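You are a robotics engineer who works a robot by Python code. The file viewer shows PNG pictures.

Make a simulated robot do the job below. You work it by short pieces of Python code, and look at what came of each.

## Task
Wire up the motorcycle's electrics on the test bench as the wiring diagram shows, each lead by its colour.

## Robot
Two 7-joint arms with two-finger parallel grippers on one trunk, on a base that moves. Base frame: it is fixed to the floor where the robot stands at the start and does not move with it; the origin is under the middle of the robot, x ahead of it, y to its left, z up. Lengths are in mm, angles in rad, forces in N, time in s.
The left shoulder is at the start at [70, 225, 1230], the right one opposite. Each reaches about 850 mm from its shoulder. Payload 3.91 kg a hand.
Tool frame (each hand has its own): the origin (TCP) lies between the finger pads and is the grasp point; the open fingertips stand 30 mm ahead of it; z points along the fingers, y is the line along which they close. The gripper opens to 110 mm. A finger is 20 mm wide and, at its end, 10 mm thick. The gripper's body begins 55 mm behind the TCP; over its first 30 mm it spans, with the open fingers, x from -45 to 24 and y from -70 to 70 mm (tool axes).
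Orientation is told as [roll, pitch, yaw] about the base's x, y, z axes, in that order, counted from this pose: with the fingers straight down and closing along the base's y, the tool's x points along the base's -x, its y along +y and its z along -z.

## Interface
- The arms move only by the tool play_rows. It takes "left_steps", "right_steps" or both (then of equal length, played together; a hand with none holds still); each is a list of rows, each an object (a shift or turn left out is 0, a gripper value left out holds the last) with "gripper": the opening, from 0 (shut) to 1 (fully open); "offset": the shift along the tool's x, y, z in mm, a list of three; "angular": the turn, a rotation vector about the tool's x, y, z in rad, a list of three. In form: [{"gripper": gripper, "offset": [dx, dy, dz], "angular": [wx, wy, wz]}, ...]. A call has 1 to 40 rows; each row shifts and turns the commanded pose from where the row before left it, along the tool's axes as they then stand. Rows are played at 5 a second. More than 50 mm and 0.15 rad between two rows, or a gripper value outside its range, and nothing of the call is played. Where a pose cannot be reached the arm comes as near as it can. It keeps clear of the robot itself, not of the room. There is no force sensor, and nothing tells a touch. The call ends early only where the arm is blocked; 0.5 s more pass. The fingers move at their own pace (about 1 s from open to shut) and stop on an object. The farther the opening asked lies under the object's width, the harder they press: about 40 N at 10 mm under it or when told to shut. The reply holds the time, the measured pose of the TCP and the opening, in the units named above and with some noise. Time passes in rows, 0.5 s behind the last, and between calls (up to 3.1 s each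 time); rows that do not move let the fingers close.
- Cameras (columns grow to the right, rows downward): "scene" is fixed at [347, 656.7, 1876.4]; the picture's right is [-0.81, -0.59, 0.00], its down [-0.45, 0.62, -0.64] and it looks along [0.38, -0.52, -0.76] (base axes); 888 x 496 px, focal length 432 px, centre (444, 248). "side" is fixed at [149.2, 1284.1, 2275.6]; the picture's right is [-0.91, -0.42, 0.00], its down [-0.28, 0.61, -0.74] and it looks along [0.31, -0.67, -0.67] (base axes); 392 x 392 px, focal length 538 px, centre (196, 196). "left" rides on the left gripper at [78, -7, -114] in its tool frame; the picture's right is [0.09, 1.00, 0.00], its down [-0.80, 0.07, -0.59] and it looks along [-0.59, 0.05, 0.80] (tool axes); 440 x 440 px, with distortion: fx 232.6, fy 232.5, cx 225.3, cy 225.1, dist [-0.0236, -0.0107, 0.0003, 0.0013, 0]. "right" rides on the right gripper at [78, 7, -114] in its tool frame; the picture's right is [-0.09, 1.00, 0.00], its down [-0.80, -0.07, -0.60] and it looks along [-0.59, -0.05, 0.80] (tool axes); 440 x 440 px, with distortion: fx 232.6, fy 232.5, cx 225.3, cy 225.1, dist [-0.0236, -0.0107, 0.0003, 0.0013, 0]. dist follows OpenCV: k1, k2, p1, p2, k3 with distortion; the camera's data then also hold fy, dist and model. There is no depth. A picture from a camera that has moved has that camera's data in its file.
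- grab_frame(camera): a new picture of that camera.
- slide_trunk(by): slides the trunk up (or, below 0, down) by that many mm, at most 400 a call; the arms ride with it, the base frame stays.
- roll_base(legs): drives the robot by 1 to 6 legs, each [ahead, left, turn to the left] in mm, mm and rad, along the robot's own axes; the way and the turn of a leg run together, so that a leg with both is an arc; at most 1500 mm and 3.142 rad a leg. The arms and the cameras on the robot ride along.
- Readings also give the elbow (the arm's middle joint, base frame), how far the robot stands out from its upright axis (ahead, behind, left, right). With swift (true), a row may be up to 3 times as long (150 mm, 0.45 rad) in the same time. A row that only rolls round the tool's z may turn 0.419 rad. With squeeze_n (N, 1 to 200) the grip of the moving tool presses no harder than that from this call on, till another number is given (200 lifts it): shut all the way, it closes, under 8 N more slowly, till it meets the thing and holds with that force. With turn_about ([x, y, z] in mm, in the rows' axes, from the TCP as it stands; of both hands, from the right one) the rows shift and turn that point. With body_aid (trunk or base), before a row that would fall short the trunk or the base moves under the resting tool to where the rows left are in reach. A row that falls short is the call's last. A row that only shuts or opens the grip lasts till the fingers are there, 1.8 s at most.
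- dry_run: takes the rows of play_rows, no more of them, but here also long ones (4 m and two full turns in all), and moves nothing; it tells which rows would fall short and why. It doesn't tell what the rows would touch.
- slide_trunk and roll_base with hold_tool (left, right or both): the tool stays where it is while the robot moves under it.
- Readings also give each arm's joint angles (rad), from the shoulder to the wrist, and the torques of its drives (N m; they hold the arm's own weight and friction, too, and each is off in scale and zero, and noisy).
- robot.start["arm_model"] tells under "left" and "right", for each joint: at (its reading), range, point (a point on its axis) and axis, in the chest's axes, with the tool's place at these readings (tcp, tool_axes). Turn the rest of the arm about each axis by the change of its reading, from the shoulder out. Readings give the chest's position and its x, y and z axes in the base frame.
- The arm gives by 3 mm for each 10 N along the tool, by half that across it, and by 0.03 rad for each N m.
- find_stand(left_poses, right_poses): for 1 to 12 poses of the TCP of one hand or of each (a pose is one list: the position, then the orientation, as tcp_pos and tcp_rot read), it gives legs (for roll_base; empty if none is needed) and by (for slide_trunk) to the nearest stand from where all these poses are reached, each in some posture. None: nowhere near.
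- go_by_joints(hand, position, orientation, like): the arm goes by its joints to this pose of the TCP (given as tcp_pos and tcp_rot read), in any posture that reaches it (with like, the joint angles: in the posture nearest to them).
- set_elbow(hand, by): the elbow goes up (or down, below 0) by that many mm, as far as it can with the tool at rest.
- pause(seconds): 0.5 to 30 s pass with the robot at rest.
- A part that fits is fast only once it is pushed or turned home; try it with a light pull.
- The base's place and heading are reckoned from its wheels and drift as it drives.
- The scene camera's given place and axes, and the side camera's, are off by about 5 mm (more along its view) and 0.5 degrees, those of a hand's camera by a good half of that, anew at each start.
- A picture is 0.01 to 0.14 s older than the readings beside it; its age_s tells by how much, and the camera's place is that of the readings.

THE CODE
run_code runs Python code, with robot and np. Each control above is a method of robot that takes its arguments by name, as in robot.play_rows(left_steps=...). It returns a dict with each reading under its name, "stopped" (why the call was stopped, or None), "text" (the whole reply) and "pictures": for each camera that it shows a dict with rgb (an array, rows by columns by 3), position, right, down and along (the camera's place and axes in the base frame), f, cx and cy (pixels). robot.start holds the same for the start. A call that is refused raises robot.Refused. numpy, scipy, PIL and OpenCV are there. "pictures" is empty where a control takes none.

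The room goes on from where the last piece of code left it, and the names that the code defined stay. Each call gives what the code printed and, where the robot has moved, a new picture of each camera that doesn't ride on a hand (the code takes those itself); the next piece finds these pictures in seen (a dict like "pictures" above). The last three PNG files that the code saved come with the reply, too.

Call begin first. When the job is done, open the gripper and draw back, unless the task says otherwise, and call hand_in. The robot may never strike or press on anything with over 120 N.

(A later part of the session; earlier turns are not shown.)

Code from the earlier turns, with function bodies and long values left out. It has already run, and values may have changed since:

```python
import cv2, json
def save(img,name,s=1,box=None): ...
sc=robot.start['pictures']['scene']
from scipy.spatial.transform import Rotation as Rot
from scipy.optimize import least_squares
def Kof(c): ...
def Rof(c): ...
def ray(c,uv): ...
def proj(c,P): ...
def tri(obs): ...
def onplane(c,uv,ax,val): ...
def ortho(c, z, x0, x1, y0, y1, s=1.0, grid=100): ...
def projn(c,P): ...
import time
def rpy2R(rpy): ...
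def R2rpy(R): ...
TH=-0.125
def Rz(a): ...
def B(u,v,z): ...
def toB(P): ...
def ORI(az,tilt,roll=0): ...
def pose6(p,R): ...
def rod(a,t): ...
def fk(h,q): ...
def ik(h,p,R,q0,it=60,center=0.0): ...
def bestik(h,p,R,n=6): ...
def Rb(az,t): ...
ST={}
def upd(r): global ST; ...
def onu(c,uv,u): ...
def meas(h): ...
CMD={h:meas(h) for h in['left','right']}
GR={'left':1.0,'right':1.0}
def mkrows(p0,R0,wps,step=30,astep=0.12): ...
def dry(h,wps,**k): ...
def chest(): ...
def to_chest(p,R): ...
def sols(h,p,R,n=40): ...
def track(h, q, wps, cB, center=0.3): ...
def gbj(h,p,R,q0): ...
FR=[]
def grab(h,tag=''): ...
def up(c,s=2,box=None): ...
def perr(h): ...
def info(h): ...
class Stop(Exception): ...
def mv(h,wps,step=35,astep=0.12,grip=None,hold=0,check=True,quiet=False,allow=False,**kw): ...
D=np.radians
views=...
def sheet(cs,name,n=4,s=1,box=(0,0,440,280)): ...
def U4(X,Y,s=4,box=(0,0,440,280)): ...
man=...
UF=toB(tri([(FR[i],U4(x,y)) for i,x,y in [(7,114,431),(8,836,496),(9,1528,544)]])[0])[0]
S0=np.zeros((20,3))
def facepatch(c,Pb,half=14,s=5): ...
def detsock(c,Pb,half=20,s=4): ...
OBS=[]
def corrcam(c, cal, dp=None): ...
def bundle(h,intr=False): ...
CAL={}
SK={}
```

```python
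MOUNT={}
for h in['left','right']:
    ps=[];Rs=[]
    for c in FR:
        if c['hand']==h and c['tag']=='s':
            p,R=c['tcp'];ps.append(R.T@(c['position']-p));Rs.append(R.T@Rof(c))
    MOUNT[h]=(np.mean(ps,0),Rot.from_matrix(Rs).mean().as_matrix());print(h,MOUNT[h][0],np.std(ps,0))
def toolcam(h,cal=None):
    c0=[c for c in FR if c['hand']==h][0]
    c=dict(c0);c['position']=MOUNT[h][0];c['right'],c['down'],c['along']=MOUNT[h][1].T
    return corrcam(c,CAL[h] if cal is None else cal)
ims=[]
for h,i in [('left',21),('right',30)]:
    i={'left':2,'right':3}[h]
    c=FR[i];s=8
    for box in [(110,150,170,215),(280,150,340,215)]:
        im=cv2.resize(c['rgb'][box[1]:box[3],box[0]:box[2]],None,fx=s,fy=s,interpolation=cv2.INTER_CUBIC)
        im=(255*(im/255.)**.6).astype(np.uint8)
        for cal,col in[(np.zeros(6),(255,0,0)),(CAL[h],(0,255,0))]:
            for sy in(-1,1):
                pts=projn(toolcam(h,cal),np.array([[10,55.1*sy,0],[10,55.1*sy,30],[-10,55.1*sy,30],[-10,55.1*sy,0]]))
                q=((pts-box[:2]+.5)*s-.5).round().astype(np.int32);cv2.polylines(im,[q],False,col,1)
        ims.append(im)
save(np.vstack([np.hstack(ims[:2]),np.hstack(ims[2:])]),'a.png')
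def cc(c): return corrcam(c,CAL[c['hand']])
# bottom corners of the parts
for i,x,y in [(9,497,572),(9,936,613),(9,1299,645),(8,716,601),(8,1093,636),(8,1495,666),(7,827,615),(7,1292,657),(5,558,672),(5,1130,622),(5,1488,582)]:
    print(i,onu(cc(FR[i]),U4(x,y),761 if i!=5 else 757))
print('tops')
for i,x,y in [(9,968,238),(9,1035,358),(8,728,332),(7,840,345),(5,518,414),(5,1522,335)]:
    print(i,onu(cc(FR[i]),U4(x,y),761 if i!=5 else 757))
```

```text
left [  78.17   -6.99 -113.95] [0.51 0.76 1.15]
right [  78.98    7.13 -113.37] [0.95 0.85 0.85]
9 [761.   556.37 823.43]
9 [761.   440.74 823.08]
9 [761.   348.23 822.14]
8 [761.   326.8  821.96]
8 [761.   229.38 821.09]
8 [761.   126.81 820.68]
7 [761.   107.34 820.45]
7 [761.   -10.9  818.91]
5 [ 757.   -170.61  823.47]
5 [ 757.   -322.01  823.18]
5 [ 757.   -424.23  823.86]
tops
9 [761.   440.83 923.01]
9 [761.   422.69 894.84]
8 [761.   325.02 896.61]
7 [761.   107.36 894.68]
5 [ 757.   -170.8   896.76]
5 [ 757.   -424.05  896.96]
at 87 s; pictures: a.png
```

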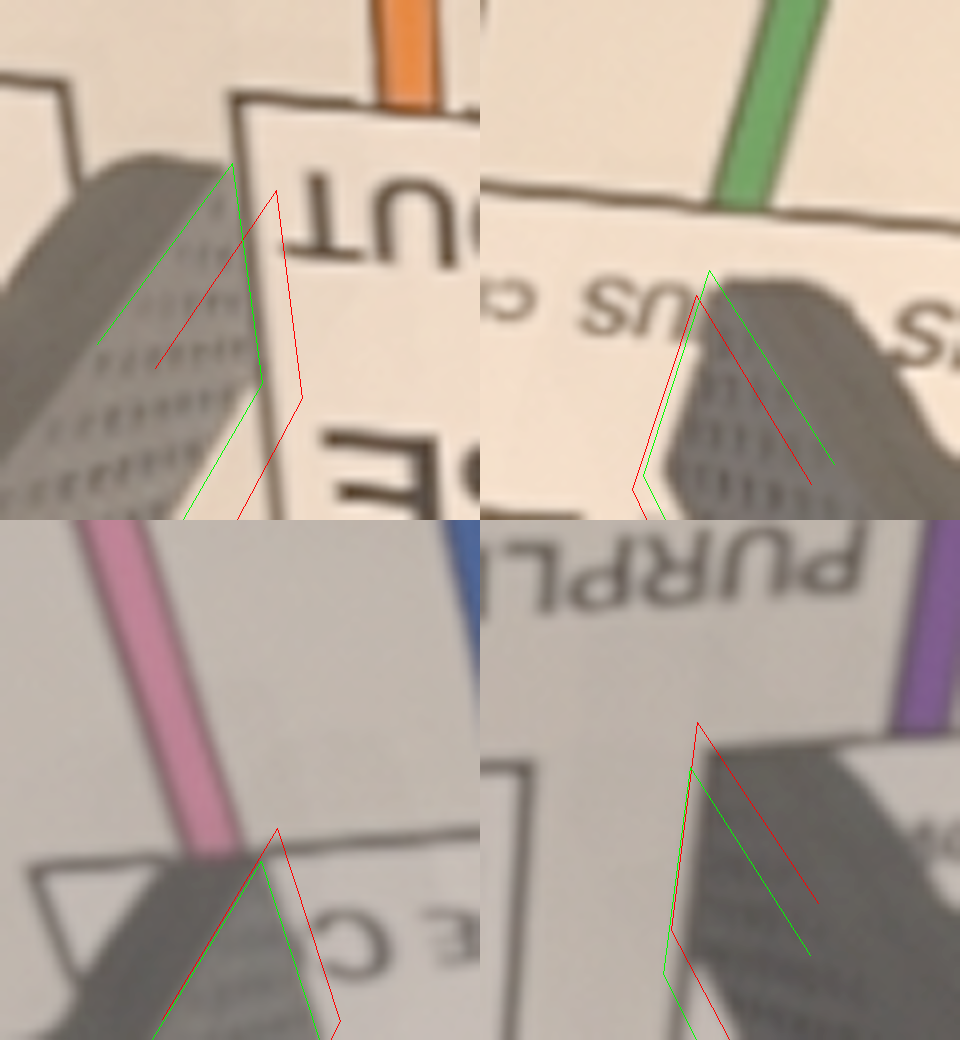

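```python
def withpose(c,p,R):
    h=c['hand'];o=dict(c);o['position']=p+R@MOUNT[h][0];o['right'],o['down'],o['along']=(R@MOUNT[h][1]).T;return o
def camtcp(c):
    h=c['hand'];R=Rof(c)@MOUNT[h][1].T;return c['position']-R@MOUNT[h][0],R
def avgpose(ps,w):
    return np.average([p for p,R in ps],0,w),Rot.from_matrix([R for p,R in ps]).mean(w).as_matrix()
def bundle2(h,src,intr=False,fing=None,verbose=False):
    ob=[o for o in OBS if FR[o[0]]['hand']==h and o[0]!=5];ks=sorted({o[1] for o in ob});ids=sorted({o[0] for o in ob})
    C={i:src(FR[i]) for i in ids}
    nc=9 if intr else 6
    def res(x):
        cal=x[:nc];S=x[nc:].reshape(-1,3);out=[]
        for i in ids:
            oo=[o for o in ob if o[0]==i]
            out.append((projn(corrcam(C[i],cal),S[[ks.index(o[1]) for o in oo]]@Rz(TH).T)-np.array([o[2] for o in oo])).ravel())
        return np.r_[np.concatenate(out),cal[:3]/3*.2,cal[3:6]/.005*.2,(S-S0[ks]).ravel()*.002]
    s=least_squares(res,np.r_[np.zeros(nc),S0[ks].ravel()],loss='soft_l1',f_scale=.4,x_scale='jac')
    r_=res(s.x)[:2*len(ob)].reshape(-1,2)
    print(h,'cal',s.x[:3],s.x[3:6]*1000,s.x[6:nc]*[1000,1,1] if intr else '','rms %.3f'%np.sqrt((r_**2).mean()),'med %.3f'%np.median(np.abs(r_)))
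    return s.x[:nc],dict(zip(ks,s.x[nc:].reshape(-1,3)))
for h in['left','right']:
    for n,src in dict(cam=lambda c:c,tcp=lambda c:withpose(c,*c['tcp']),cmd=lambda c:withpose(c,*c['cmd']),camcmd=lambda c:withpose(c,*avgpose([c['cmd'],camtcp(c)],[1,1])),all3=lambda c:withpose(c,*avgpose([c['cmd'],camtcp(c),c['tcp']],[1,1,1]))).items():
        print(n,end=' ');bundle2(h,src)
    bundle2(h,lambda c:c,True)
    for c in FR:
        if c['hand']==h and c['tag']=='s':
            p,R=camtcp(c);print(c['id'],toB(p-c['cmd'][0]),toB(Rot.from_matrix(R@c['cmd'][1].T).as_rotvec())*1000,'|',toB(p-c['tcp'][0]),toB(Rot.from_matrix(R@c['tcp'][1].T).as_rotvec())*1000)
```

```text
cam left cal [1.13 1.22 6.72] [ 2.96 -0.02  2.62]  rms 0.568 med 0.227
tcp left cal [0.73 2.31 6.39] [-3.26 -0.47  0.49]  rms 0.581 med 0.322
cmd left cal [ 1.13 -2.02  6.51] [-6.09 -1.13  2.44]  rms 0.485 med 0.304
camcmd left cal [ 1.05 -0.41  6.57] [-1.95 -0.44  2.47]  rms 0.376 med 0.167
all3 left cal [0.93 0.45 6.56] [-2.66 -0.14  1.62]  rms 0.286 med 0.157
left cal [1.6  1.66 5.83] [2.17 0.94 2.88] [4.58 0.72 0.59] rms 0.558 med 0.238
7 [ 1.38 -0.8   0.11] [4.93 1.35 0.4 ] | [ 0.1   0.29 -0.39] [ 1.1   2.23 -2.81]
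8 [-0.54 -0.01  1.3 ] [ 1.95 -1.77 -1.36] | [-1.08 -0.92  1.5 ] [ 1.19 -0.9  -0.  ]
9 [-0.62  0.99  0.65] [ 1.33  0.12 -0.71] | [-0.03  1.5   0.35] [-0.96  0.99 -0.64]
10 [-0.11  0.01 -0.2 ] [-4.81  3.72  0.16] | [ 0.32 -0.81  0.6 ] [0.4  1.13 1.15]
11 [0.51 0.76 0.76] [-3.3   2.95 -0.78] | [0.13 0.07 1.16] [ 0.82  0.89 -1.26]
12 [-1.1  -0.75  0.64] [-1.07  3.4  -3.39] | [-1.22  0.2   0.24] [-1.12  3.52  1.95]
13 [-0.61  1.48  0.28] [-2.96  1.36  7.7 ] | [0.37 0.51 0.08] [-0.13 -0.69  4.72]
14 [0.36 0.12 0.81] [-0.05 -3.7   1.86] | [-0.5  -0.4   0.41] [ 0.51 -3.1   1.43]
15 [-1.17  0.42  0.21] [-1.33 -2.27  1.17] | [-0.74  1.14  0.41] [-0.35  0.87 -0.14]
16 [ 0.53  0.39 -0.21] [-1.52  4.27 -1.46] | [-0.41 -1.46 -0.21] [-0.82  0.56 -2.34]
17 [-0.26  0.63 -0.6 ] [ 1.45 -4.46  1.98] | [ 0.52  0.56 -1.2 ] [-0.36 -2.8  -0.87]
18 [ 0.1  -0.44  0.48] [-1.91 -0.58 -1.5 ] | [ 0.81 -0.24 -0.52] [ 1.65 -2.14 -1.97]
19 [-0.93  1.36  1.25] [2.28 1.34 0.24] | [-0.2   0.04  0.65] [-0.32 -1.26 -1.26]
20 [ 1.94  0.31 -1.14] [-0.37 -3.39 -0.59] | [ 0.96  0.   -3.24] [0.09 1.01 1.68]
21 [-1.25  0.59  0.37] [ 0.45 -0.37 -3.94] | [-0.59  0.97 -0.63] [0.88 0.38 0.46]
22 [ 0.05 -0.14  0.87] [ 1.77 -1.29 -0.21] | [ 0.93 -0.53 -0.13] [ 0.04 -0.89 -0.21]
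cam right cal [ 1.15 -3.66  1.44] [ 2.   -1.14 -8.02]  rms 0.568 med 0.240
tcp right cal [ 0.96 -2.91  0.35] [-3.62  4.56 -3.33]  rms 0.611 med 0.283
cmd right cal [ 0.79 -0.74  1.67] [ 1.39  5.69 -6.14]  rms 0.618 med 0.245
camcmd right cal [ 0.84 -1.99  1.36] [ 2.42  2.45 -7.28]  rms 0.401 med 0.238
all3 right cal [ 0.55 -1.81  1.03] [ 0.56  3.9  -5.67]  rms 0.328 med 0.218
right cal [ 1.48 -4.42  3.01] [ 0.16  1.27 -7.52] [-8.98  0.89 -0.04] rms 0.554 med 0.241
23 [ 0.61 -0.71 -0.98] [-3.26 -3.05 -6.53] | [1.63 0.02 0.52] [-1.51  1.36 -0.54]
24 [ 0.25 -0.17  0.14] [ 0.73  0.36 -2.82] | [-0.67  0.41  0.24] [ 0.1  -2.8  -0.51]
25 [-0.29 -1.56  0.32] [ 2.16 -0.04 -6.12] | [0.33 0.64 1.52] [-0.2  -0.75  0.22]
26 [ 1.21 -1.97 -0.48] [-4.05 -6.28 -4.24] | [ 0.19 -1.6  -0.38] [ 0.65 -1.35 -2.51]
27 [ 0.85 -2.09 -1.03] [ 3.95 -3.48  0.69] | [ 0.62  0.05 -0.03] [ 0.28 -1.87  4.01]
28 [ 1.48 -1.13 -0.32] [-3.93 -1.77 -2.65] | [-0.87  1.    0.28] [ 0.32  1.36 -0.67]
29 [ 1.86 -2.31 -0.54] [-1.22 -2.19 -5.63] | [-0.02 -1.48  0.36] [-1.06  1.34 -0.38]
30 [ 0.17 -0.8  -1.98] [ 2.5  -4.22 -4.31] | [-0.69 -0.23 -1.68] [ 0.71  1.45 -0.15]
31 [ 0.12  0.1  -0.93] [ 1.92 -5.27 -0.39] | [-1.61 -0.81 -0.53] [-1.18 -1.43 -0.44]
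32 [ 2.08  1.63 -0.41] [-3.74 -0.44 -2.45] | [ 1.13  0.36 -1.21] [ 0.59 -2.04  0.05]
33 [ 2.34 -1.4   0.05] [ 0.84  0.78 -5.35] | [-1.26 -0.47  0.55] [2.17 1.17 1.41]
34 [ 3.37  0.25 -0.63] [-2.85 -2.53 -6.27] | [1.03 1.86 0.17] [-0.36  0.8   0.21]
35 [ 3.   -0.4  -0.32] [-0.3  -2.93 -9.06] | [-0.17 -0.44 -0.22] [-1.14  1.48 -1.56]
at 87 s; pictures: none, as the robot has not moved
```

```python
def best(c): return withpose(c,*avgpose([c['cmd'],camtcp(c),c['tcp']],[1,1,1]))
for h in['left','right']:
    CAL[h],SK[h]=bundle2(h,best)
    for k in SK[h]:print(k,SK[h][k])
def cc(c): return corrcam(best(c),CAL[c['hand']]) if 'hand' in c else c
def orthoB(c,z,u0,u1,v0,v1,s=1.0,grid=50):
    us=u1-np.arange(int((u1-u0)*s))/s;vs=v1-np.arange(int((v1-v0)*s))/s
    X,Y=np.meshgrid(us,vs,indexing='ij')
    P=np.stack([X,Y,np.full_like(X,z)],-1).reshape(-1,3)@Rz(TH).T
    uv=projn(c,P).reshape(X.shape+(2,)).astype(np.float32)
    im=cv2.remap(c['rgb'],uv[...,0],uv[...,1],cv2.INTER_CUBIC).copy()
    if grid:
        for x in range(int(np.ceil(u0/grid))*grid,int(u1),grid):
            r_=int(round((u1-x)*s));cv2.putText(im,str(x),(2,r_+4),0,0.42,(255,255,0),1)
            for y in range(int(np.ceil(v0/grid))*grid,int(v1),grid):
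                cv2.drawMarker(im,(int(round((v1-y)*s)),r_),(0,255,255),cv2.MARKER_CROSS,5,1)
        for y in range(int(np.ceil(v0/grid))*grid,int(v1),grid):
            c_=int(round((v1-y)*s));cv2.putText(im,str(y),(c_-14,12),0,0.42,(255,255,0),1)
    return im
save(orthoB(sc,828,470,860,-580,640,1.5),'a.png')
ims=[orthoB(cc(FR[i]),829,660,740,470,590,7,10) for i in (10,11)]+[orthoB(cc(FR[i]),829,640,720,40,160,7,10) for i in (20,35)]
save(np.vstack([np.hstack(ims[:2]),np.hstack(ims[2:])]),'b.png')
```

```text
left cal [0.93 0.45 6.56] [-2.66 -0.14  1.62]  rms 0.286 med 0.157
0 [762.34 535.73 855.88]
1 [762.01 498.68 855.8 ]
2 [761.84 461.62 855.59]
3 [761.2  402.05 855.65]
4 [761.17 365.   855.39]
5 [760.64 297.11 855.44]
6 [760.24 260.03 855.43]
7 [759.97 187.16 855.29]
8 [759.71 150.1  855.24]
9 [759.88  85.64 854.86]
10 [759.93  48.56 854.87]
11 [759.3   11.49 854.94]
12 [758.31 -52.04 855.15]
13 [758.97 -89.58 854.84]
14 [ 756.29 -124.1   856.42]
right cal [ 0.55 -1.81  1.03] [ 0.56  3.9  -5.67]  rms 0.328 med 0.218
8 [756.95 151.29 857.22]
9 [757.46  87.42 857.45]
10 [758.45  50.42 856.36]
11 [758.    13.81 856.63]
12 [758.25 -50.21 856.64]
13 [757.   -87.88 857.01]
14 [ 758.74 -124.49  855.99]
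15 [ 757.42 -189.11  856.85]
16 [ 756.68 -225.76  857.1 ]
17 [ 757.5  -263.06  856.58]
18 [ 757.71 -300.26  856.32]
19 [ 757.13 -384.5   856.72]
at 87 s; pictures: a.png, b.png
```

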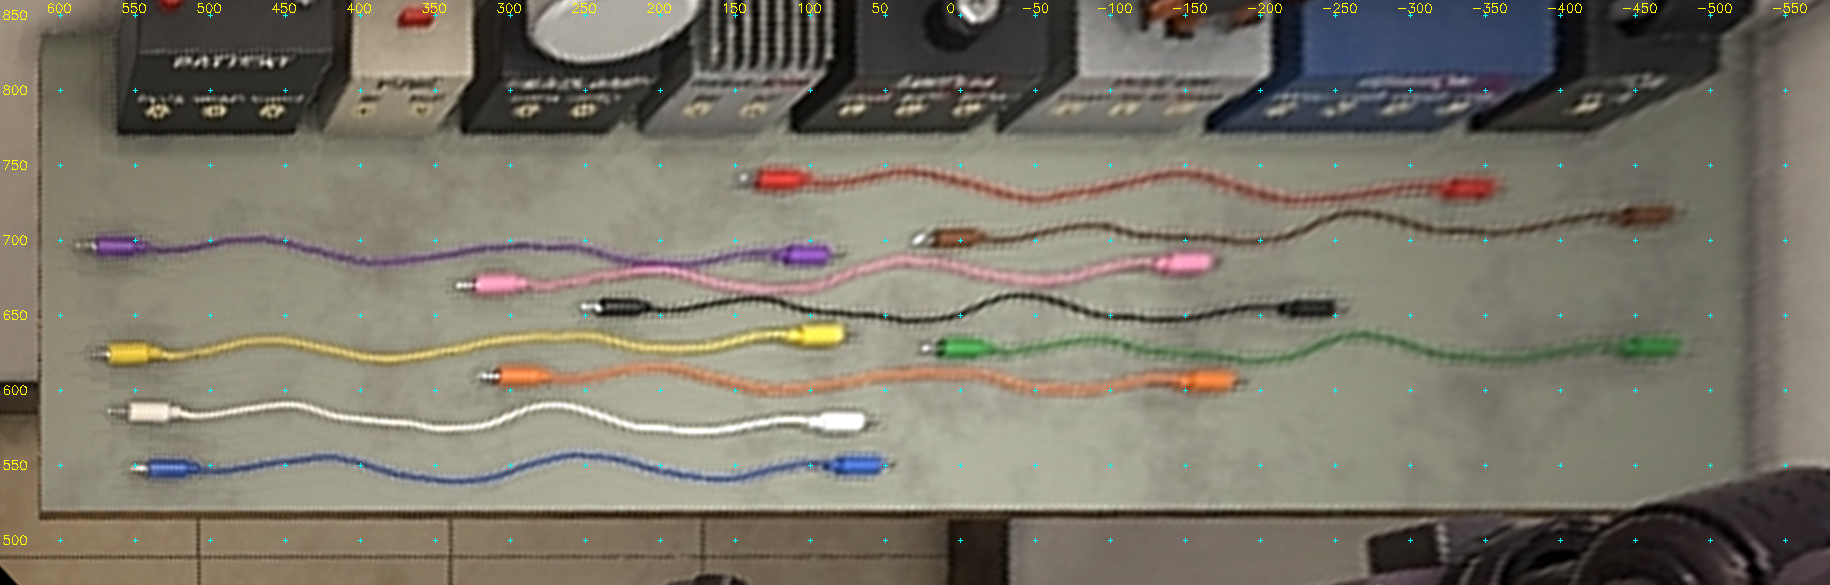

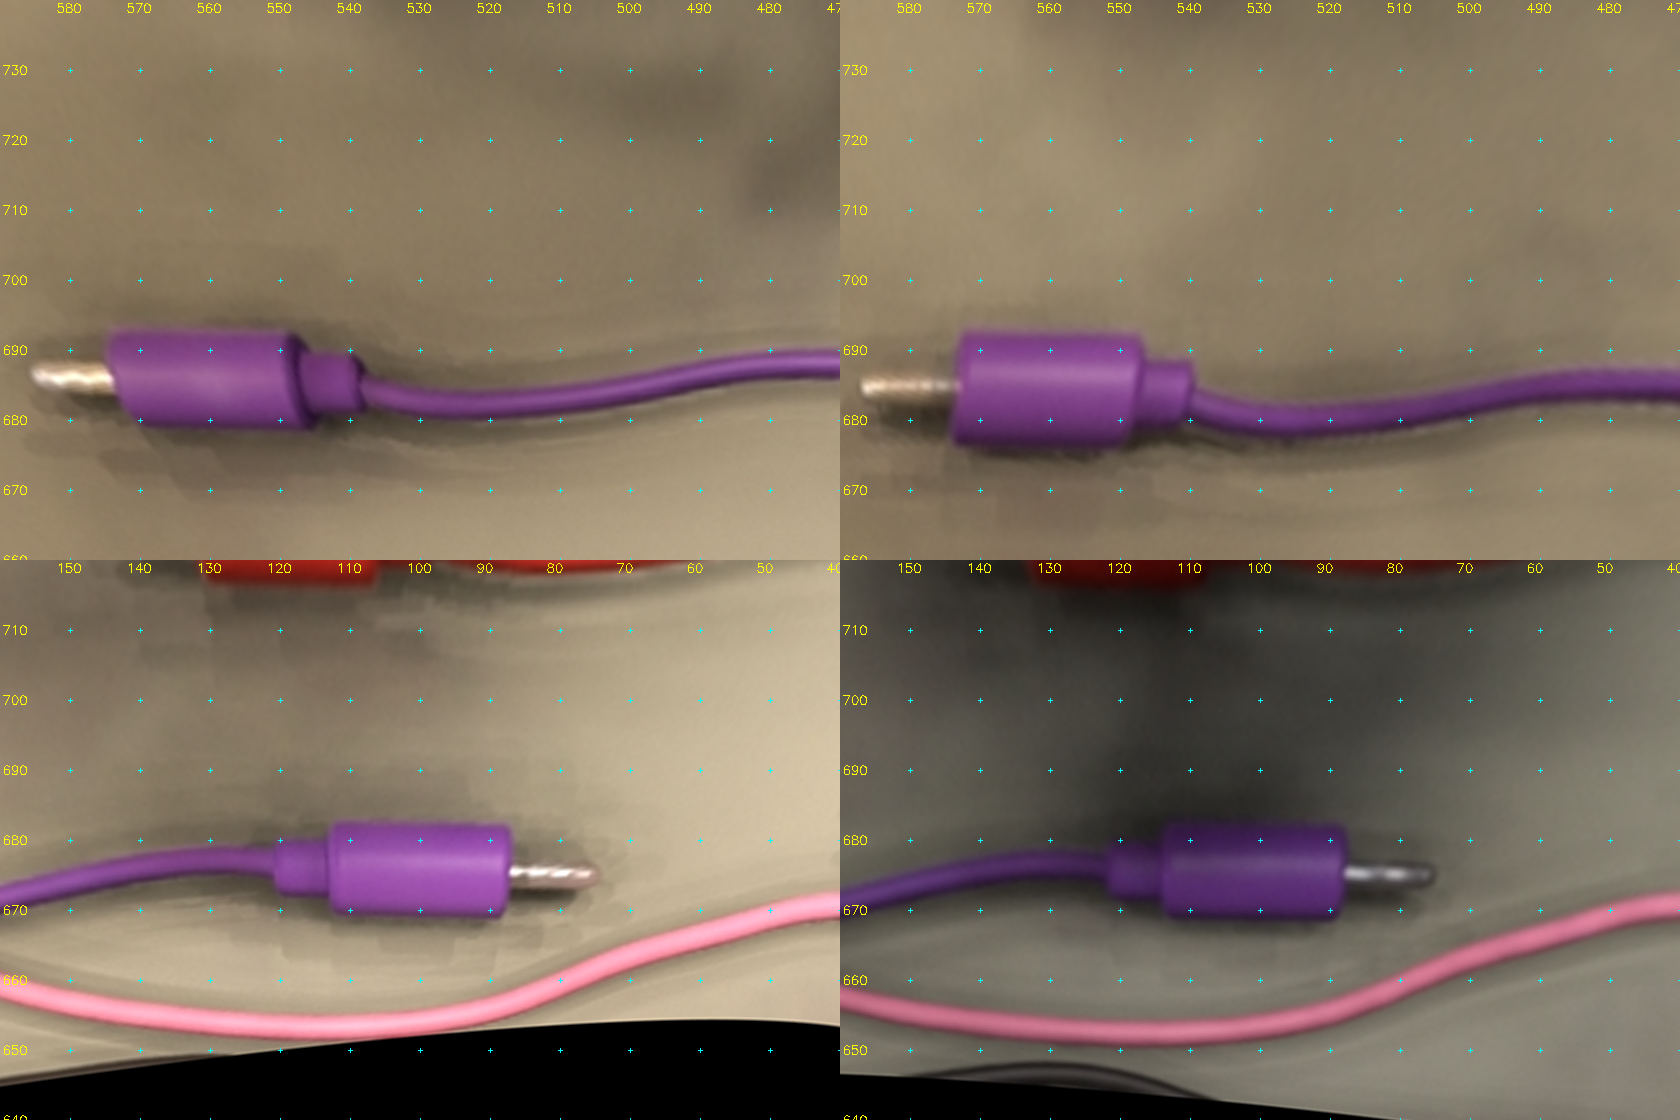

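```python
def grip(h,w,n=1,**kw):
    GR[h]=w/110.
    r=upd(robot.play_rows(**{h+'_steps':[dict(gripper=float(w/110.))]*n},**kw));return r
grip('right',21)
mv('right',(B(640,-60,930),ORI(0,0)),hold=1)
mv('left',(B(600,170,1010),ORI(D(-90),D(55))),hold=1)
a=grab('left');b=grab('right')
def drawtool(c,h,s,im):
    p,R=CMD[h]
    def L(P,col):
        q=projn(c,np.array(P,float)@R.T+p);q=((np.array([440,280])-q-.5)*s-.5).round().astype(np.int32);cv2.polylines(im,[q],False,col,1)
    for y in(-70,70):L([[-45,y,-55],[24,y,-55],[24,y,-85],[-45,y,-85],[-45,y,-55]],(0,255,0))
    for z in range(-200,31,20):L([[-100,0,z],[120,0,z]],(255,255,0) if z==0 else (0,160,255))
    for x in range(-100,121,20):L([[x,0,-200],[x,0,30]],(255,255,0) if x==0 else (0,160,255))
im=up(a,4,(0,0,440,280)).copy();drawtool(cc(a),'right',4,im);save(im,'a.png')
save(up(b,3,(0,100,440,380)),'b.png')
```

```text
right tcp [641.3 -59.9 928.5] err [ 1.3  0.1 -1.5] aerr(mrad) [-4. -7. -3.] open 21.1 q [-0.02  0.   -0.26  1.7  -0.06 -1.68  0.31] elb [ 287. -153. 1100.] out 281.0
left tcp [ 598.5  171.5 1011.8] err [-1.5  1.5  1.8] aerr(mrad) [-1.  2.  2.] open 110.2 q [ 0.07  0.6  -0.23  1.75 -1.39 -0.04  0.24] elb [ 320.  457. 1153.] out 280.0
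at 95 s; pictures: scene, side, a.png, b.png
```

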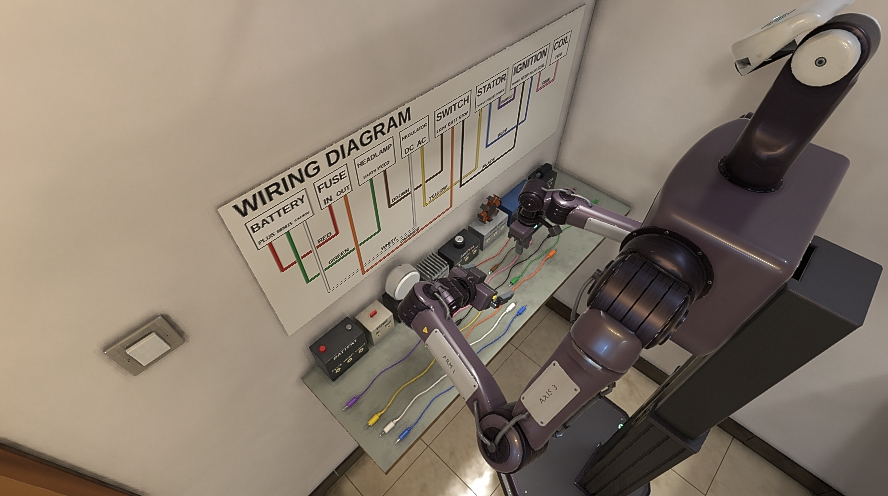

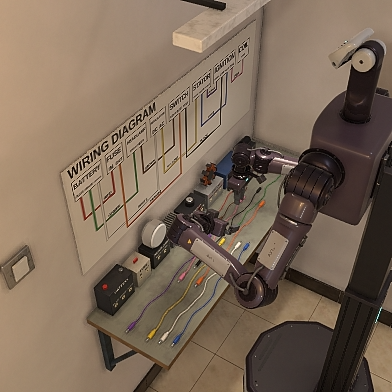

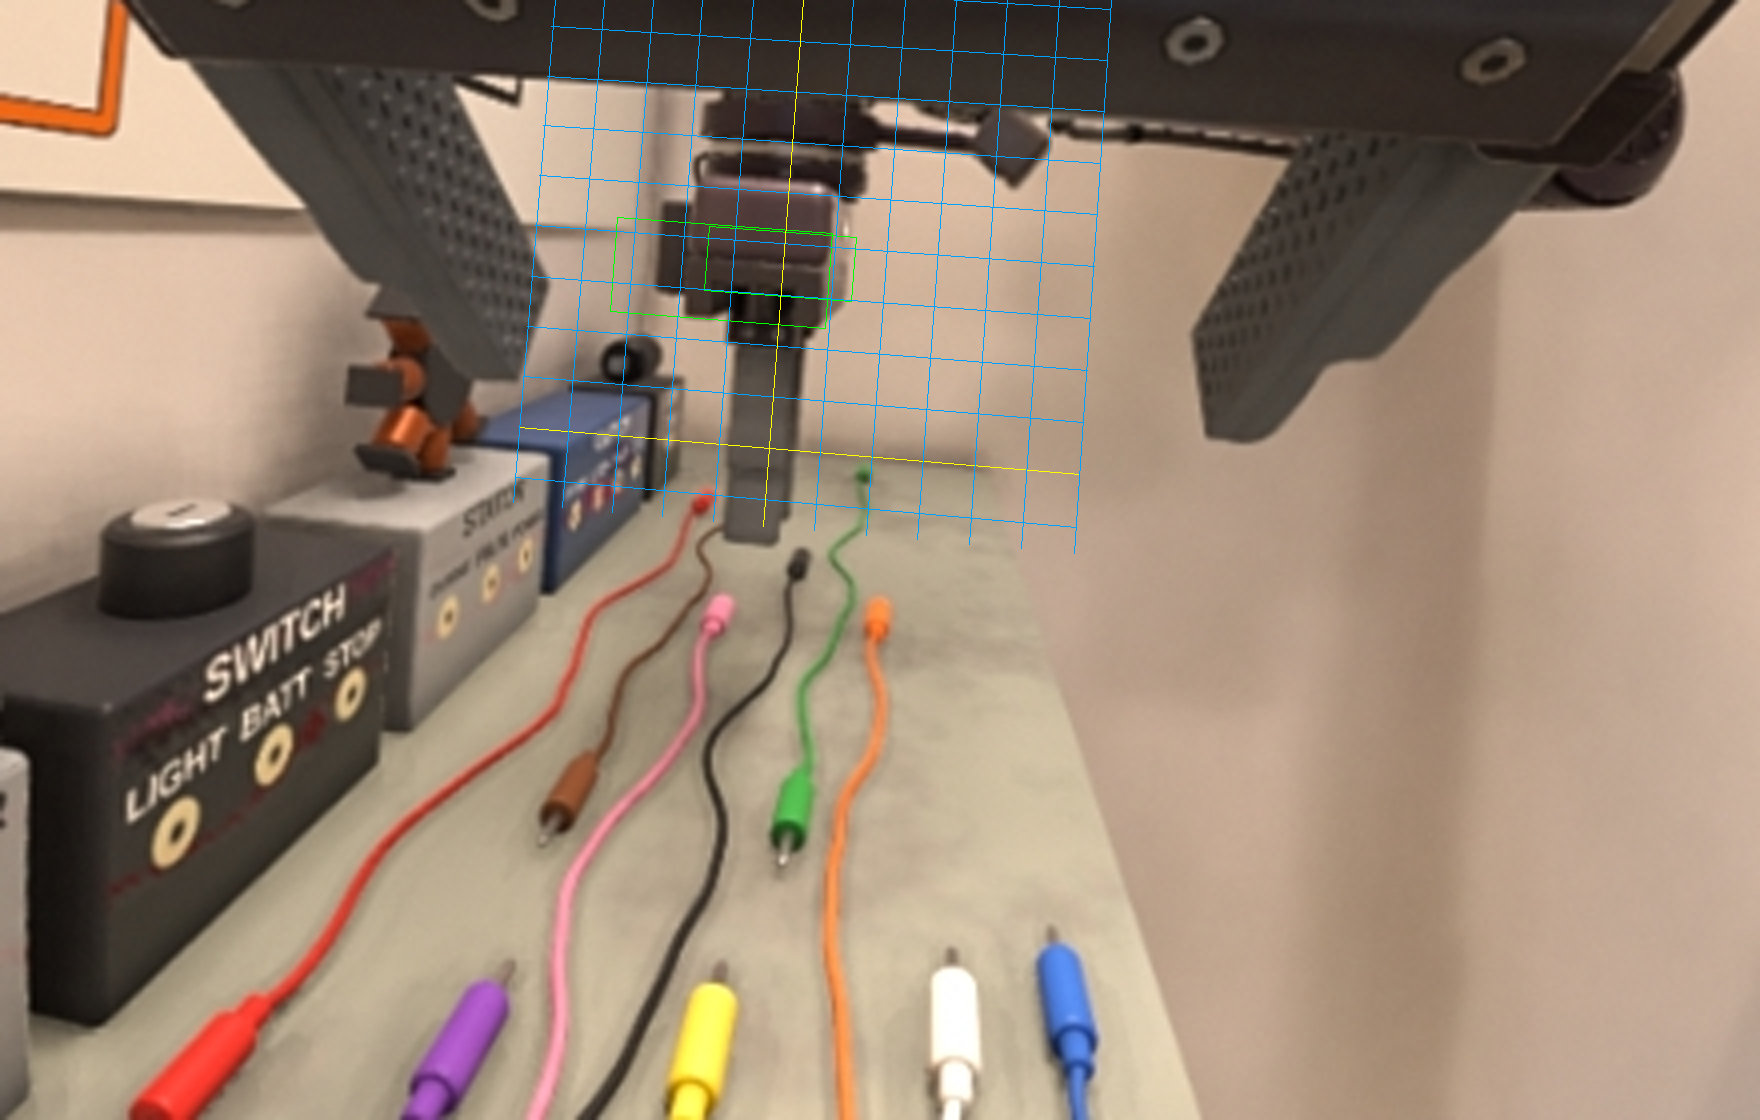

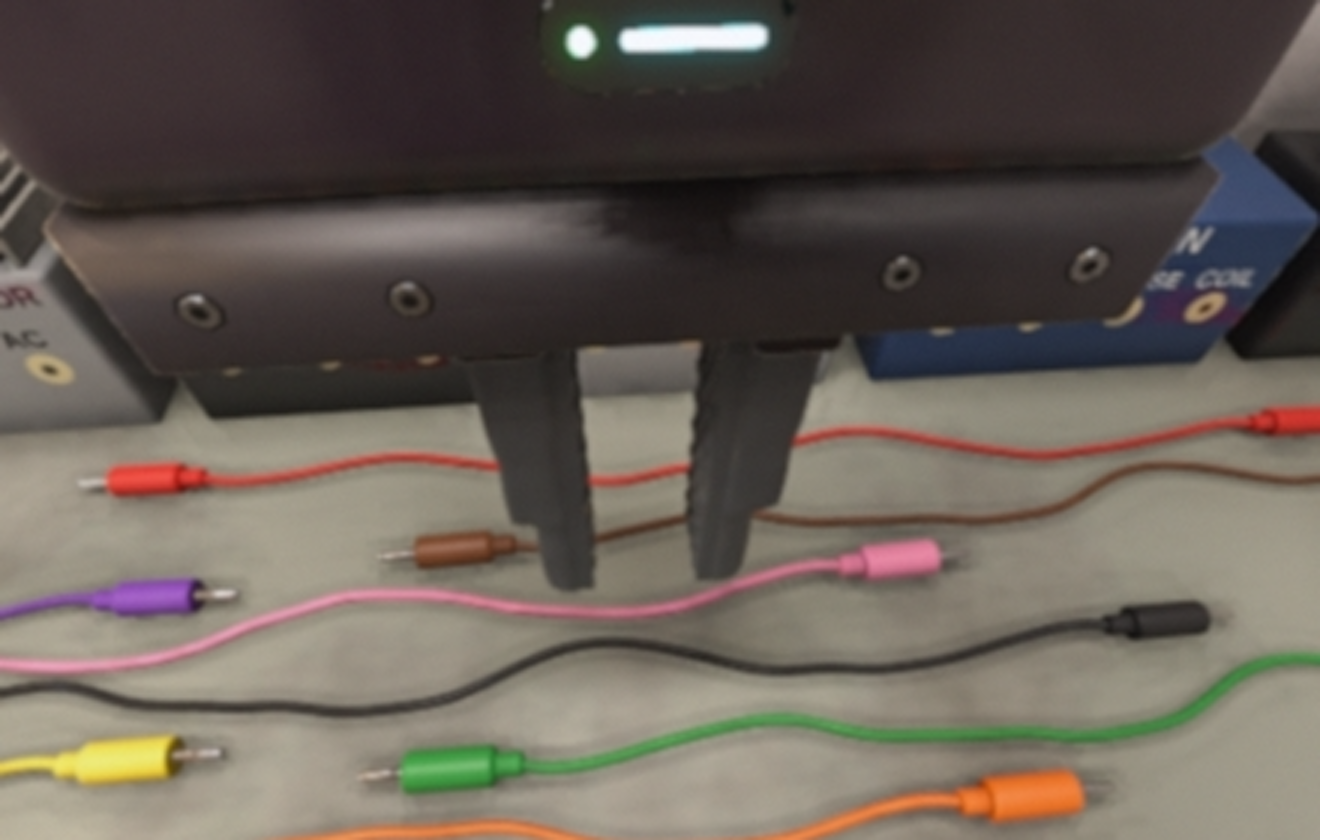

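```python
tc=toolcam('right')
for X,Y in [(160,372),(1130,313),(50,225),(1218,175)]:
    uv=U4(X,Y,3,(0,100,440,380));print(onplane(tc,uv,0,24),onplane(tc,uv,2,-55))
def T(*o): 
    P,e=tri([(cc(FR[i]),U4(x,y)) for i,x,y in o]);return toB(P),e
print('lamp bottom',T((7,187,256),(8,942,313),(9,1640,357)))
print('lamp left/right',onu(cc(FR[8]),U4(753,140),765),onu(cc(FR[8]),U4(1128,160),765))
n=FR[-2]['id']
print('knob',T((7,1080,228),(n,182,514)))
print('rotor hub',T((7,1660,180),(5,207,218)))
print('fin',T((7,740,268),(8,1548,325)))
print('coil',T((5,1440,243),(n,660,350)), onplane(cc(FR[n]),U4(622,362),2,915)@Rz(TH))
print('bat term',T((9,597,143),(8,15,108)))
# recalibrate the fixed scene camera on sockets and plug
socks={0:(192,882),1:(238,840),2:(284,800),3:(352,738),4:(395,700),5:(470,637),6:(507,607),7:(580,541),8:(614,512),9:(674,460),10:(708,432),11:(739,404),12:(794,358),13:(823,333),14:(851,308),15:(900,267),16:(926,244),17:(952,222),18:(977,200),19:(1035,150)}
SOCK={h:{} for h in SK}
pts=[B(*(SK['left'][k] if k<11 else SK['right'][k])) for k in socks]+[B(686,560.5,828.5),B(676,100,828.5)]
uvs=[(290+(x+.5)/4-.5,150+(y+.5)/4-.5) for x,y in list(socks.values())+[(245,1010),(745,558)]]
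def rs(x): return np.r_[(projn(corrcam(sc,x),np.array(pts))-uvs).ravel(),x[:3]/8*.4,x[3:]/.008*.4]
s=least_squares(rs,np.zeros(6),x_scale='jac');CALS=s.x;print(CALS*[1,1,1,1e3,1e3,1e3],rs(CALS)[:44].reshape(-1,2).T)
def scenemap(name='m.png',s=1.4,c=None):
    c=corrcam(seen['scene'] if c is None else c,CALS);save(orthoB(c,827,470,830,-560,640,s),name)
scenemap(c=sc)
```

```text
[ 24.    55.06 -57.72] [ 21.18  57.45 -55.  ]
[ 24.   -53.07 -58.41] [ 20.41 -56.98 -55.  ]
[ 24.    54.84 -76.15] [ -9.4   83.04 -55.  ]
[ 24.   -52.12 -75.88] [ -8.74 -87.26 -55.  ]
lamp bottom (array([768.34, 275.31, 902.86]), [0.8, 1.3, 1.1])
lamp left/right [765.   320.97 942.29] [765.   235.05 943.27]
knob (array([793.38,  48.12, 920.34]), [0.4, 0.4])
rotor hub (array([784.18, -89.45, 944.83]), [1.1, 1.1])
fin (array([765.78, 132.53, 910.92]), [0.1, 0.1])
coil (array([ 775.93, -411.6 ,  918.54]), [0.2, 0.1]) [ 788.31 -355.53  915.  ]
bat term (array([794.61, 538.18, 933.76]), [0.1, 0.1])
[-3.18  6.08  5.4  -1.52 11.39  2.29] [[-0.48 -0.17 -0.26  0.4   0.11 -0.18  0.26  0.13  0.49  0.16 -0.2   0.   -0.58  0.01 -0.35 -0.12  0.21  0.08  0.19 -0.18  0.05  0.43]
 [-0.66 -0.3  -0.13  0.22  0.65  0.48 -0.32  0.48  0.09  0.26  0.12  0.57  0.44  0.24  0.2  -0.14 -0.16 -0.44 -0.54 -0.29 -0.38 -0.35]]
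at 95 s; pictures: m.png
```

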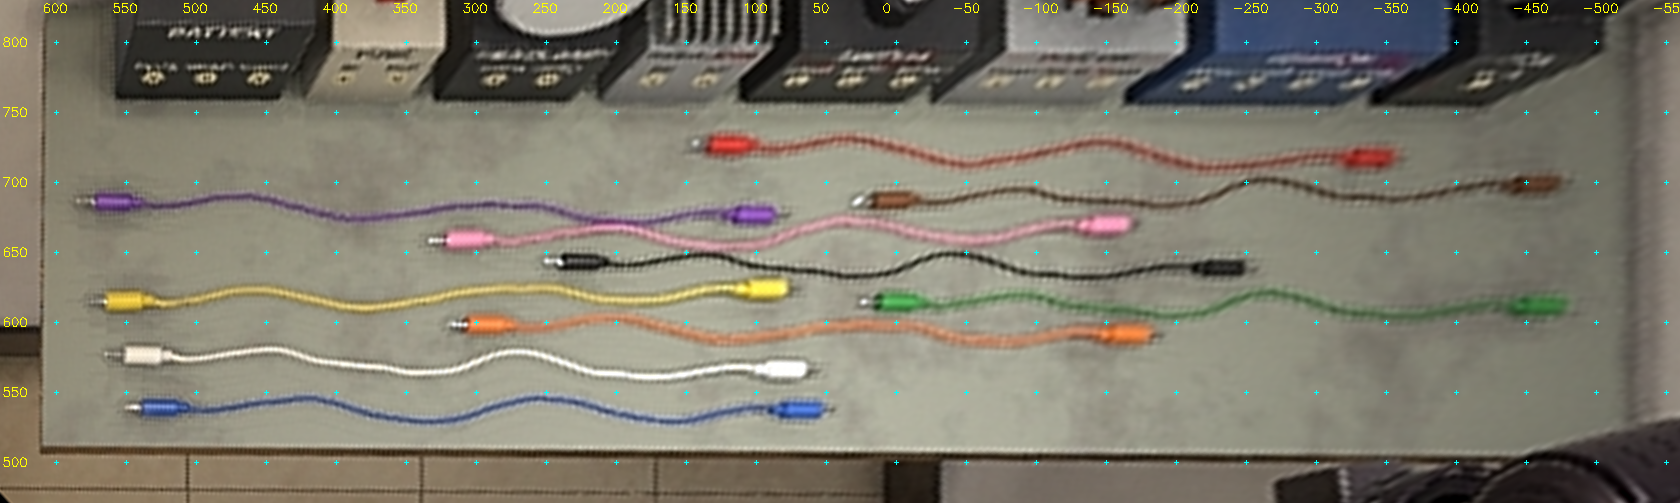

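```python
OB={'bat':(761,845,439,558,800,923),'term':(785,804,445,548,800,935),'fuse':(760,845,346,424,800,898),'fuse2':(785,805,372,397,800,911),'head':(759,845,228,328,800,898),'lamp':(766,845,231,325,800,993),'reg':(758,845,126,212,800,898),'fins':(764,845,130,208,800,913),'sw':(758,845,-12,109,800,898),'knob':(774,813,29,67,800,922),'stat':(757,845,-149,-29,800,898),'rotor':(779,810,-141,-38,800,997),'ign':(757,845,-323,-169,800,898),'coil':(756,845,-426,-342,800,898),'cyl':(771,810,-427,-343,800,936),'back':(833,2000,-2000,2000,0,3000),'wall':(-2000,2000,-2000,-525,0,3000)}
def boxpts(x0,x1,y0,y1,z0,z1,d=7):
    g=np.meshgrid(*[np.linspace(a,b,max(2,int(np.ceil((b-a)/d))+1)) for a,b in[(x0,x1),(y0,y1),(z0,z1)]],indexing='ij')
    P=np.stack(g,-1).reshape(-1,3);m=(np.isclose(P,[x0,y0,z0])|np.isclose(P,[x1,y1,z1])).any(1);return P[m]
def cylpts(r,z0,z1): return np.array([[r*np.cos(a),r*np.sin(a),z] for a in np.linspace(0,6.28,24) for z in np.linspace(z0,z1,8)])
BODY=np.vstack([boxpts(-25,25,-58,58,-105,-55),boxpts(-45,-24,-40,40,-95,-55),cylpts(38,-135,-105),cylpts(52,-215,-135),boxpts(72,108,-24,24,-138,-102)])
def gpts(w): return np.vstack([BODY]+[boxpts(-10,10,w/2,w/2+10,0,30,5)*[1,s,1] for s in(1,-1)]+[boxpts(-12,12,w/2,w/2+17,-55,0)*[1,s,1] for s in(1,-1)])
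def clear(p,R,w=21):
    P=toB(gpts(w)@R.T+p);out=[]
    for n,b in OB.items():
        lo=np.array(b[0::2]);hi=np.array(b[1::2]);d=np.maximum(lo-P,P-hi)
        dd=np.where((d<0).all(1),d.max(1),np.linalg.norm(np.maximum(d,0),axis=1));out.append((round(float(dd.min()),1),n))
    return min(out)
def pathclear(h,wps,w=None):
    if isinstance(wps,tuple):wps=[wps]
    _,poses=mkrows(*CMD[h],wps,12,0.06)
    return min(clear(p,R,GR[h]*110 if w is None else w) for p,R in poses)
def smv(h,wps,minc=3,**k):
    c=pathclear(h,wps)
    if c[0]<minc: raise Stop('clearance %s'%(c,))
    return mv(h,wps,**k)
TILT=D(20)
def lowpose(u,v,zlow,az,tilt=TILT):
    R=ORI(az,tilt);return B(u,v,zlow)-R@np.array([10,0,30.]),R
def touch(h,u,v,az):
    smv(h,[lowpose(u,v,880,az),lowpose(u,v,830,az)],hold=1)
    for z in np.arange(826,816,-1.0):
        mv(h,lowpose(u,v,z,az),check=False,quiet=True)
        r=robot.grab_frame(camera=h)['pictures'][h];r['hand']=h
        p,R=avgpose([meas(h),camtcp(r)],[1,1]);low=toB(p+R@[10,0,30.])
        print(z,low,np.array(ST[h+'_joint torques']))
        if low[2]-z>3.2:break
    mv(h,lowpose(u,v,900,az))
mv('left',(B(620,330,1000),ORI(0,D(25))))
touch('right',555,-120,0)
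grip('left',21)
touch('left',725,420,0)
```

```text
left tcp [620.1 330.9 999.9] err [ 0.1  0.9 -0.1] aerr(mrad) [-7. -2. -3.] open 110.2 q [-0.22  0.67 -0.01  2.12 -1.17 -1.01  1.57] elb [ 251.  481. 1168.] out 280.0
right tcp [ 555.4 -118.5  859.9] err [ 1.3  1.5 -1.7] aerr(mrad) [-1. -4. -7.] open 21.1 q [-0.47  0.3  -0.29  1.9   0.04 -1.03  0.38] elb [ 162. -239. 1136.] out 374.0
826.0 [ 556.59 -118.81  824.5 ] [ 3.55  2.86  2.42  8.5   0.24  0.39 -0.01]
825.0 [ 556.85 -119.18  824.01] [3.77 1.82 2.67 8.11 0.1  0.41 0.01]
824.0 [ 557.7 -119.8  823.1] [3.53 1.9  2.22 8.3  0.2  0.41 0.  ]
823.0 [ 557.71 -119.94  822.65] [3.93 1.94 2.61 8.16 0.09 0.4  0.01]
822.0 [ 558.11 -119.61  820.42] [3.68 1.91 2.43 8.33 0.18 0.39 0.01]
821.0 [ 557.08 -119.86  820.02] [3.92 1.87 2.71 8.02 0.15 0.37 0.  ]
820.0 [ 557.1  -119.87  820.02] [3.15 2.04 2.43 6.55 0.27 0.33 0.  ]
819.0 [ 557.1  -119.88  820.02] [ 2.9   2.17  2.64  7.36  0.15  0.24 -0.01]
818.0 [ 557.12 -119.88  819.99] [3.12 2.15 2.21 5.88 0.22 0.37 0.01]
817.0 [ 557.1  -119.89  819.98] [2.53 1.96 2.23 5.   0.09 0.34 0.01]
right tcp [ 556.7 -117.7  931. ] err [ 2.6  2.3 -0.6] aerr(mrad) [-1. -3. -7.] open 21.1 q [-0.52  0.29 -0.24  2.12  0.01 -1.21  0.37] elb [ 151. -237. 1139.] out 371.0
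left tcp [723.4 420.2 861.8] err [-0.8  0.2  0.2] aerr(mrad) [-1.  1. -1.] open 21.1 q [ 0.15  0.63 -0.25  1.31 -0.76 -0.74  1.  ] elb [ 337.  462. 1161.] out 372.0
826.0 [724.74 419.46 826.87] [7.68 6.24 2.47 8.23 0.71 0.32 0.07]
825.0 [725.54 420.3  825.02] [7.57 6.27 2.63 8.54 0.7  0.29 0.13]
824.0 [726.13 419.11 823.4 ] [7.51 6.33 2.53 8.42 0.7  0.26 0.11]
823.0 [726.2  419.01 823.46] [7.18 6.61 2.68 8.83 0.6  0.22 0.13]
822.0 [726.07 418.86 823.16] [7.42 6.86 2.64 8.6  0.62 0.24 0.11]
821.0 [725.11 420.6  822.12] [7.   6.72 2.62 8.96 0.54 0.28 0.1 ]
820.0 [724.98 420.68 821.48] [7.63 6.25 2.64 8.39 0.7  0.28 0.12]
819.0 [725.18 421.11 819.32] [7.59 6.29 2.48 8.61 0.71 0.3  0.11]
818.0 [725.46 421.18 819.14] [7.3  6.01 2.2  7.97 0.55 0.21 0.15]
817.0 [725.46 421.03 819.17] [6.13 5.93 1.71 8.19 0.14 0.35 0.16]
left tcp [725.7 421.  934.2] err [1.5 1.  2.6] aerr(mrad) [-1.  1. -0.] open 20.9 q [ 0.14  0.65 -0.11  1.49 -1.04 -0.85  1.2 ] elb [ 340.  475. 1167.] out 372.0
at 115 s; pictures: scene, side
```

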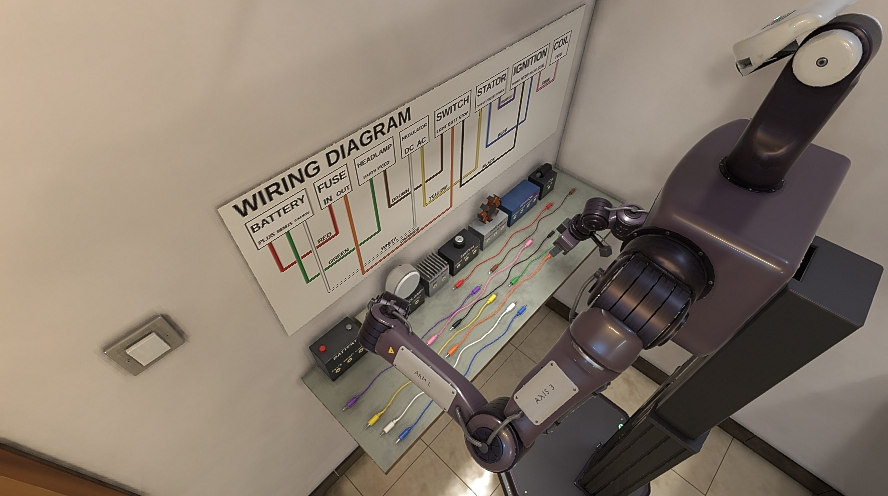

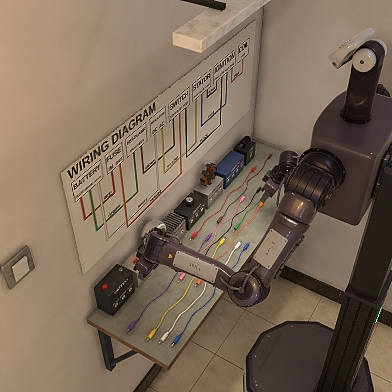

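```python
from scipy.optimize import minimize
from scipy.ndimage import map_coordinates
from scipy.spatial import ConvexHull
def axisof(az,pit): return np.array([np.cos(az)*np.cos(pit),np.sin(az)*np.cos(pit),np.sin(pit)])
ANG=np.linspace(0,2*np.pi,28,endpoint=False)
PARTS=[[(-13,5.7),(-12.2,6.5),(12.2,6.5),(13,5.7)],[(-21,4.),(-13,4.)],[(13,2.),(24.5,2.),(26,0.9)]]
def plughulls(c,x):
    # x: u,v,z,az,pitch in bench frame
    a=axisof(x[3],x[4]);e1=np.array([-np.sin(x[3]),np.cos(x[3]),0]);e2=np.cross(a,e1)
    ring=np.outer(np.cos(ANG),e1)+np.outer(np.sin(ANG),e2);H=[]
    for part in PARTS:
        P=np.vstack([x[:3]+s*a+r_*ring for s,r_ in part])@RB.T
        q=(P-c['position'])@c['R'];uv=dis(c,q)
        H.append(uv[cv2.convexHull(uv.astype(np.float32),returnPoints=False)[:,0]])
    return H
RB=Rz(TH)
def dis(c,q):
    x=q[:,0]/q[:,2];y=q[:,1]/q[:,2];k1,k2,p1,p2,k3=c.get('dist',np.zeros(5));r2=x*x+y*y;rad=1+k1*r2+k2*r2**2
    return np.stack([c['f']*(x*rad+2*p1*x*y+p2*(r2+2*x*x))+c['cx'],c.get('fy',c['f'])*(y*rad+p1*(r2+2*y*y)+2*p2*x*y)+c['cy']],-1)
def resamp(H,n):
    Q=np.vstack([H,H[:1]]);d=np.r_[0,np.cumsum(np.linalg.norm(np.diff(Q,axis=0),axis=1))];s=(np.arange(n)+.5)/n*d[-1]
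    f=lambda s:np.stack([np.interp(s%d[-1],d,Q[:,0]),np.interp(s%d[-1],d,Q[:,1])],-1)
    p=f(s);t=f(s+.4)-f(s-.4);nn=np.stack([t[:,1],-t[:,0]],-1);nn/=np.linalg.norm(nn,axis=1)[:,None]+1e-9
    nn*=np.sign(((p-H.mean(0))*nn).sum(1))[:,None];return p,nn
def prep(c):
    c=dict(cc(c));c['R']=Rof(c)
    lab=cv2.cvtColor(c['rgb'].astype(np.float32)/255,cv2.COLOR_RGB2Lab);c['lab']=cv2.GaussianBlur(lab,(0,0),.5);return c
def samp(c,p): return cv2.remap(c['lab'],p[None,:,0].astype(np.float32),p[None,:,1].astype(np.float32),cv2.INTER_CUBIC,borderMode=cv2.BORDER_REPLICATE)[0]
def pscore(c,x,d=.8,w=(1,.25,.2)):
    H=plughulls(c,x);tot=0
    for i,(hh,n) in enumerate(zip(H,(90,30,30))):
        p,nn=resamp(hh,n)
        g=np.linalg.norm(samp(c,p+d*nn)-samp(c,p-d*nn),axis=1)
        tot+=w[i]*(g/(g+25)).mean()
    return tot
def fitplug(cs,x0,free=(0,1,3),search=8,sig=None,azs=(0,)):
    x0=np.array(x0,float);free=list(free);sc_=np.array([1,1,1,.05,.05])
    def f(y,d):
        x=x0.copy();x[free]+=y*sc_[free];pr=0 if sig is None else .01*(((x-x0)/sig)[free]**2).sum()
        return -np.mean([pscore(c,x,d) for c in cs])+pr
    starts=[np.zeros(len(free))]
    if search:
        cand=[]
        for da in azs:
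          for du in np.arange(-search,search+.1,2):
            for dv in np.arange(-search,search+.1,2):
                y=np.zeros(5);y[0]=du;y[1]=dv;y[3]=da/.05;cand.append((f(y[free],2.),list(y[free])))
        starts=[np.array(y) for _,y in sorted(cand)[:3]]
    bestr=None
    for y in starts:
        for d,st in[(1.6,1.),(.8,.4)]:
            r_=minimize(f,y,args=(d,),method='Nelder-Mead',options=dict(initial_simplex=np.vstack([y,y+st*np.eye(len(free))]),xatol=.03,fatol=1e-4));y=r_.x
        if bestr is None or r_.fun<bestr.fun:bestr=r_
    x=x0.copy();x[free]+=bestr.x*sc_[free];return x,-bestr.fun
def crop(c,ctr,half=40,s=6,polys=(),marks=(),gamma=.8,label=''):
    x0,y0=int(round(ctr[0]))-half,int(round(ctr[1]))-half
    pad=cv2.copyMakeBorder(c['rgb'],200,200,200,200,cv2.BORDER_CONSTANT)
    im=cv2.resize(pad[y0+200:y0+200+2*half,x0+200:x0+200+2*half],None,fx=s,fy=s,interpolation=cv2.INTER_CUBIC)
    im=(255*(im/255.)**gamma).astype(np.uint8)
    tr=lambda p:(((np.array(p)-[x0,y0]+.5)*s-.5)*16).round().astype(np.int32)
    for H,col in polys: cv2.polylines(im,[tr(H)],True,col,1,cv2.LINE_AA,4)
    for p,col in marks: cv2.circle(im,tuple(int(a) for a in tr(p)),40,col,-1,cv2.LINE_AA,4)
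    im=im[::-1,::-1].copy()
    if label:cv2.putText(im,label,(4,16),0,.5,(255,255,0),1)
    return im
def showplug(c,x,half=40,s=5,**k):
    H=plughulls(c,x);return crop(c,H[0].mean(0),half,s,[(h_,(0,255,255)) for h_ in H],**k)
def fx(x): return '[%.1f %.1f %.1f az %.1f pit %.1f]'%(x[0],x[1],x[2],np.degrees(x[3]),np.degrees(x[4]))
t0=time.time();ims=[]
for ids,x0 in [((9,10,11),(686,560.5,828.5,D(90),0)),((7,19,20,21,22),(676,100,828.5,D(-90),0)),((7,17,18,20,21,22),(724,118,828.5,D(90),0)),((32,33,34,35),(724,119,828.5,D(90),0)),((5,27,28,29,30,31),(671,-150,828.5,D(-90),0))]:
    cs=[prep(FR[i]) for i in ids];x,s_=fitplug(cs,x0,(0,1,2,3,4),search=0);print(ids,fx(x),round(s_,3),time.time()-t0)
    ims.append(np.hstack([showplug(c,x,45,4) for c in cs[:3]]))
save(np.vstack(ims[:3]),'a.png')
for ti in(5,8,10,12):
    for az in(90,80,70):
        R=ORI(D(az),D(ti));p=B(724.5,115,821)-R@[0,0,30]+[0,0,10*np.sin(D(ti))];print(ti,az,clear(p,R))
```

```text
(9, 10, 11) [688.8 560.6 824.7 az 89.7 pit 1.5] 0.496 1.3698277473449707
(7, 19, 20, 21, 22) [678.6 99.9 824.6 az -92.1 pit 1.2] 0.523 3.573404312133789
(7, 17, 18, 20, 21, 22) [729.2 119.1 824.4 az 91.0 pit 0.2] 0.574 5.897720813751221
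(32, 33, 34, 35) [727.6 121.1 826.3 az 85.3 pit -0.9] 0.508 7.296093463897705
(5, 27, 28, 29, 30, 31) [669.8 -150.8 826.8 az -92.5 pit 2.5] 0.414 9.646023750305176
5 90 (-2.5, 'fins')
5 80 (-3.1, 'fins')
5 70 (-2.5, 'fins')
8 90 (-0.5, 'fins')
8 80 (-1.1, 'fins')
8 70 (-0.2, 'fins')
10 90 (-0.5, 'fins')
10 80 (-0.8, 'knob')
10 70 (1.3, 'fins')
12 90 (1.1, 'fins')
12 80 (-0.7, 'knob')
12 70 (3.0, 'sw')
at 115 s; pictures: a.png
```

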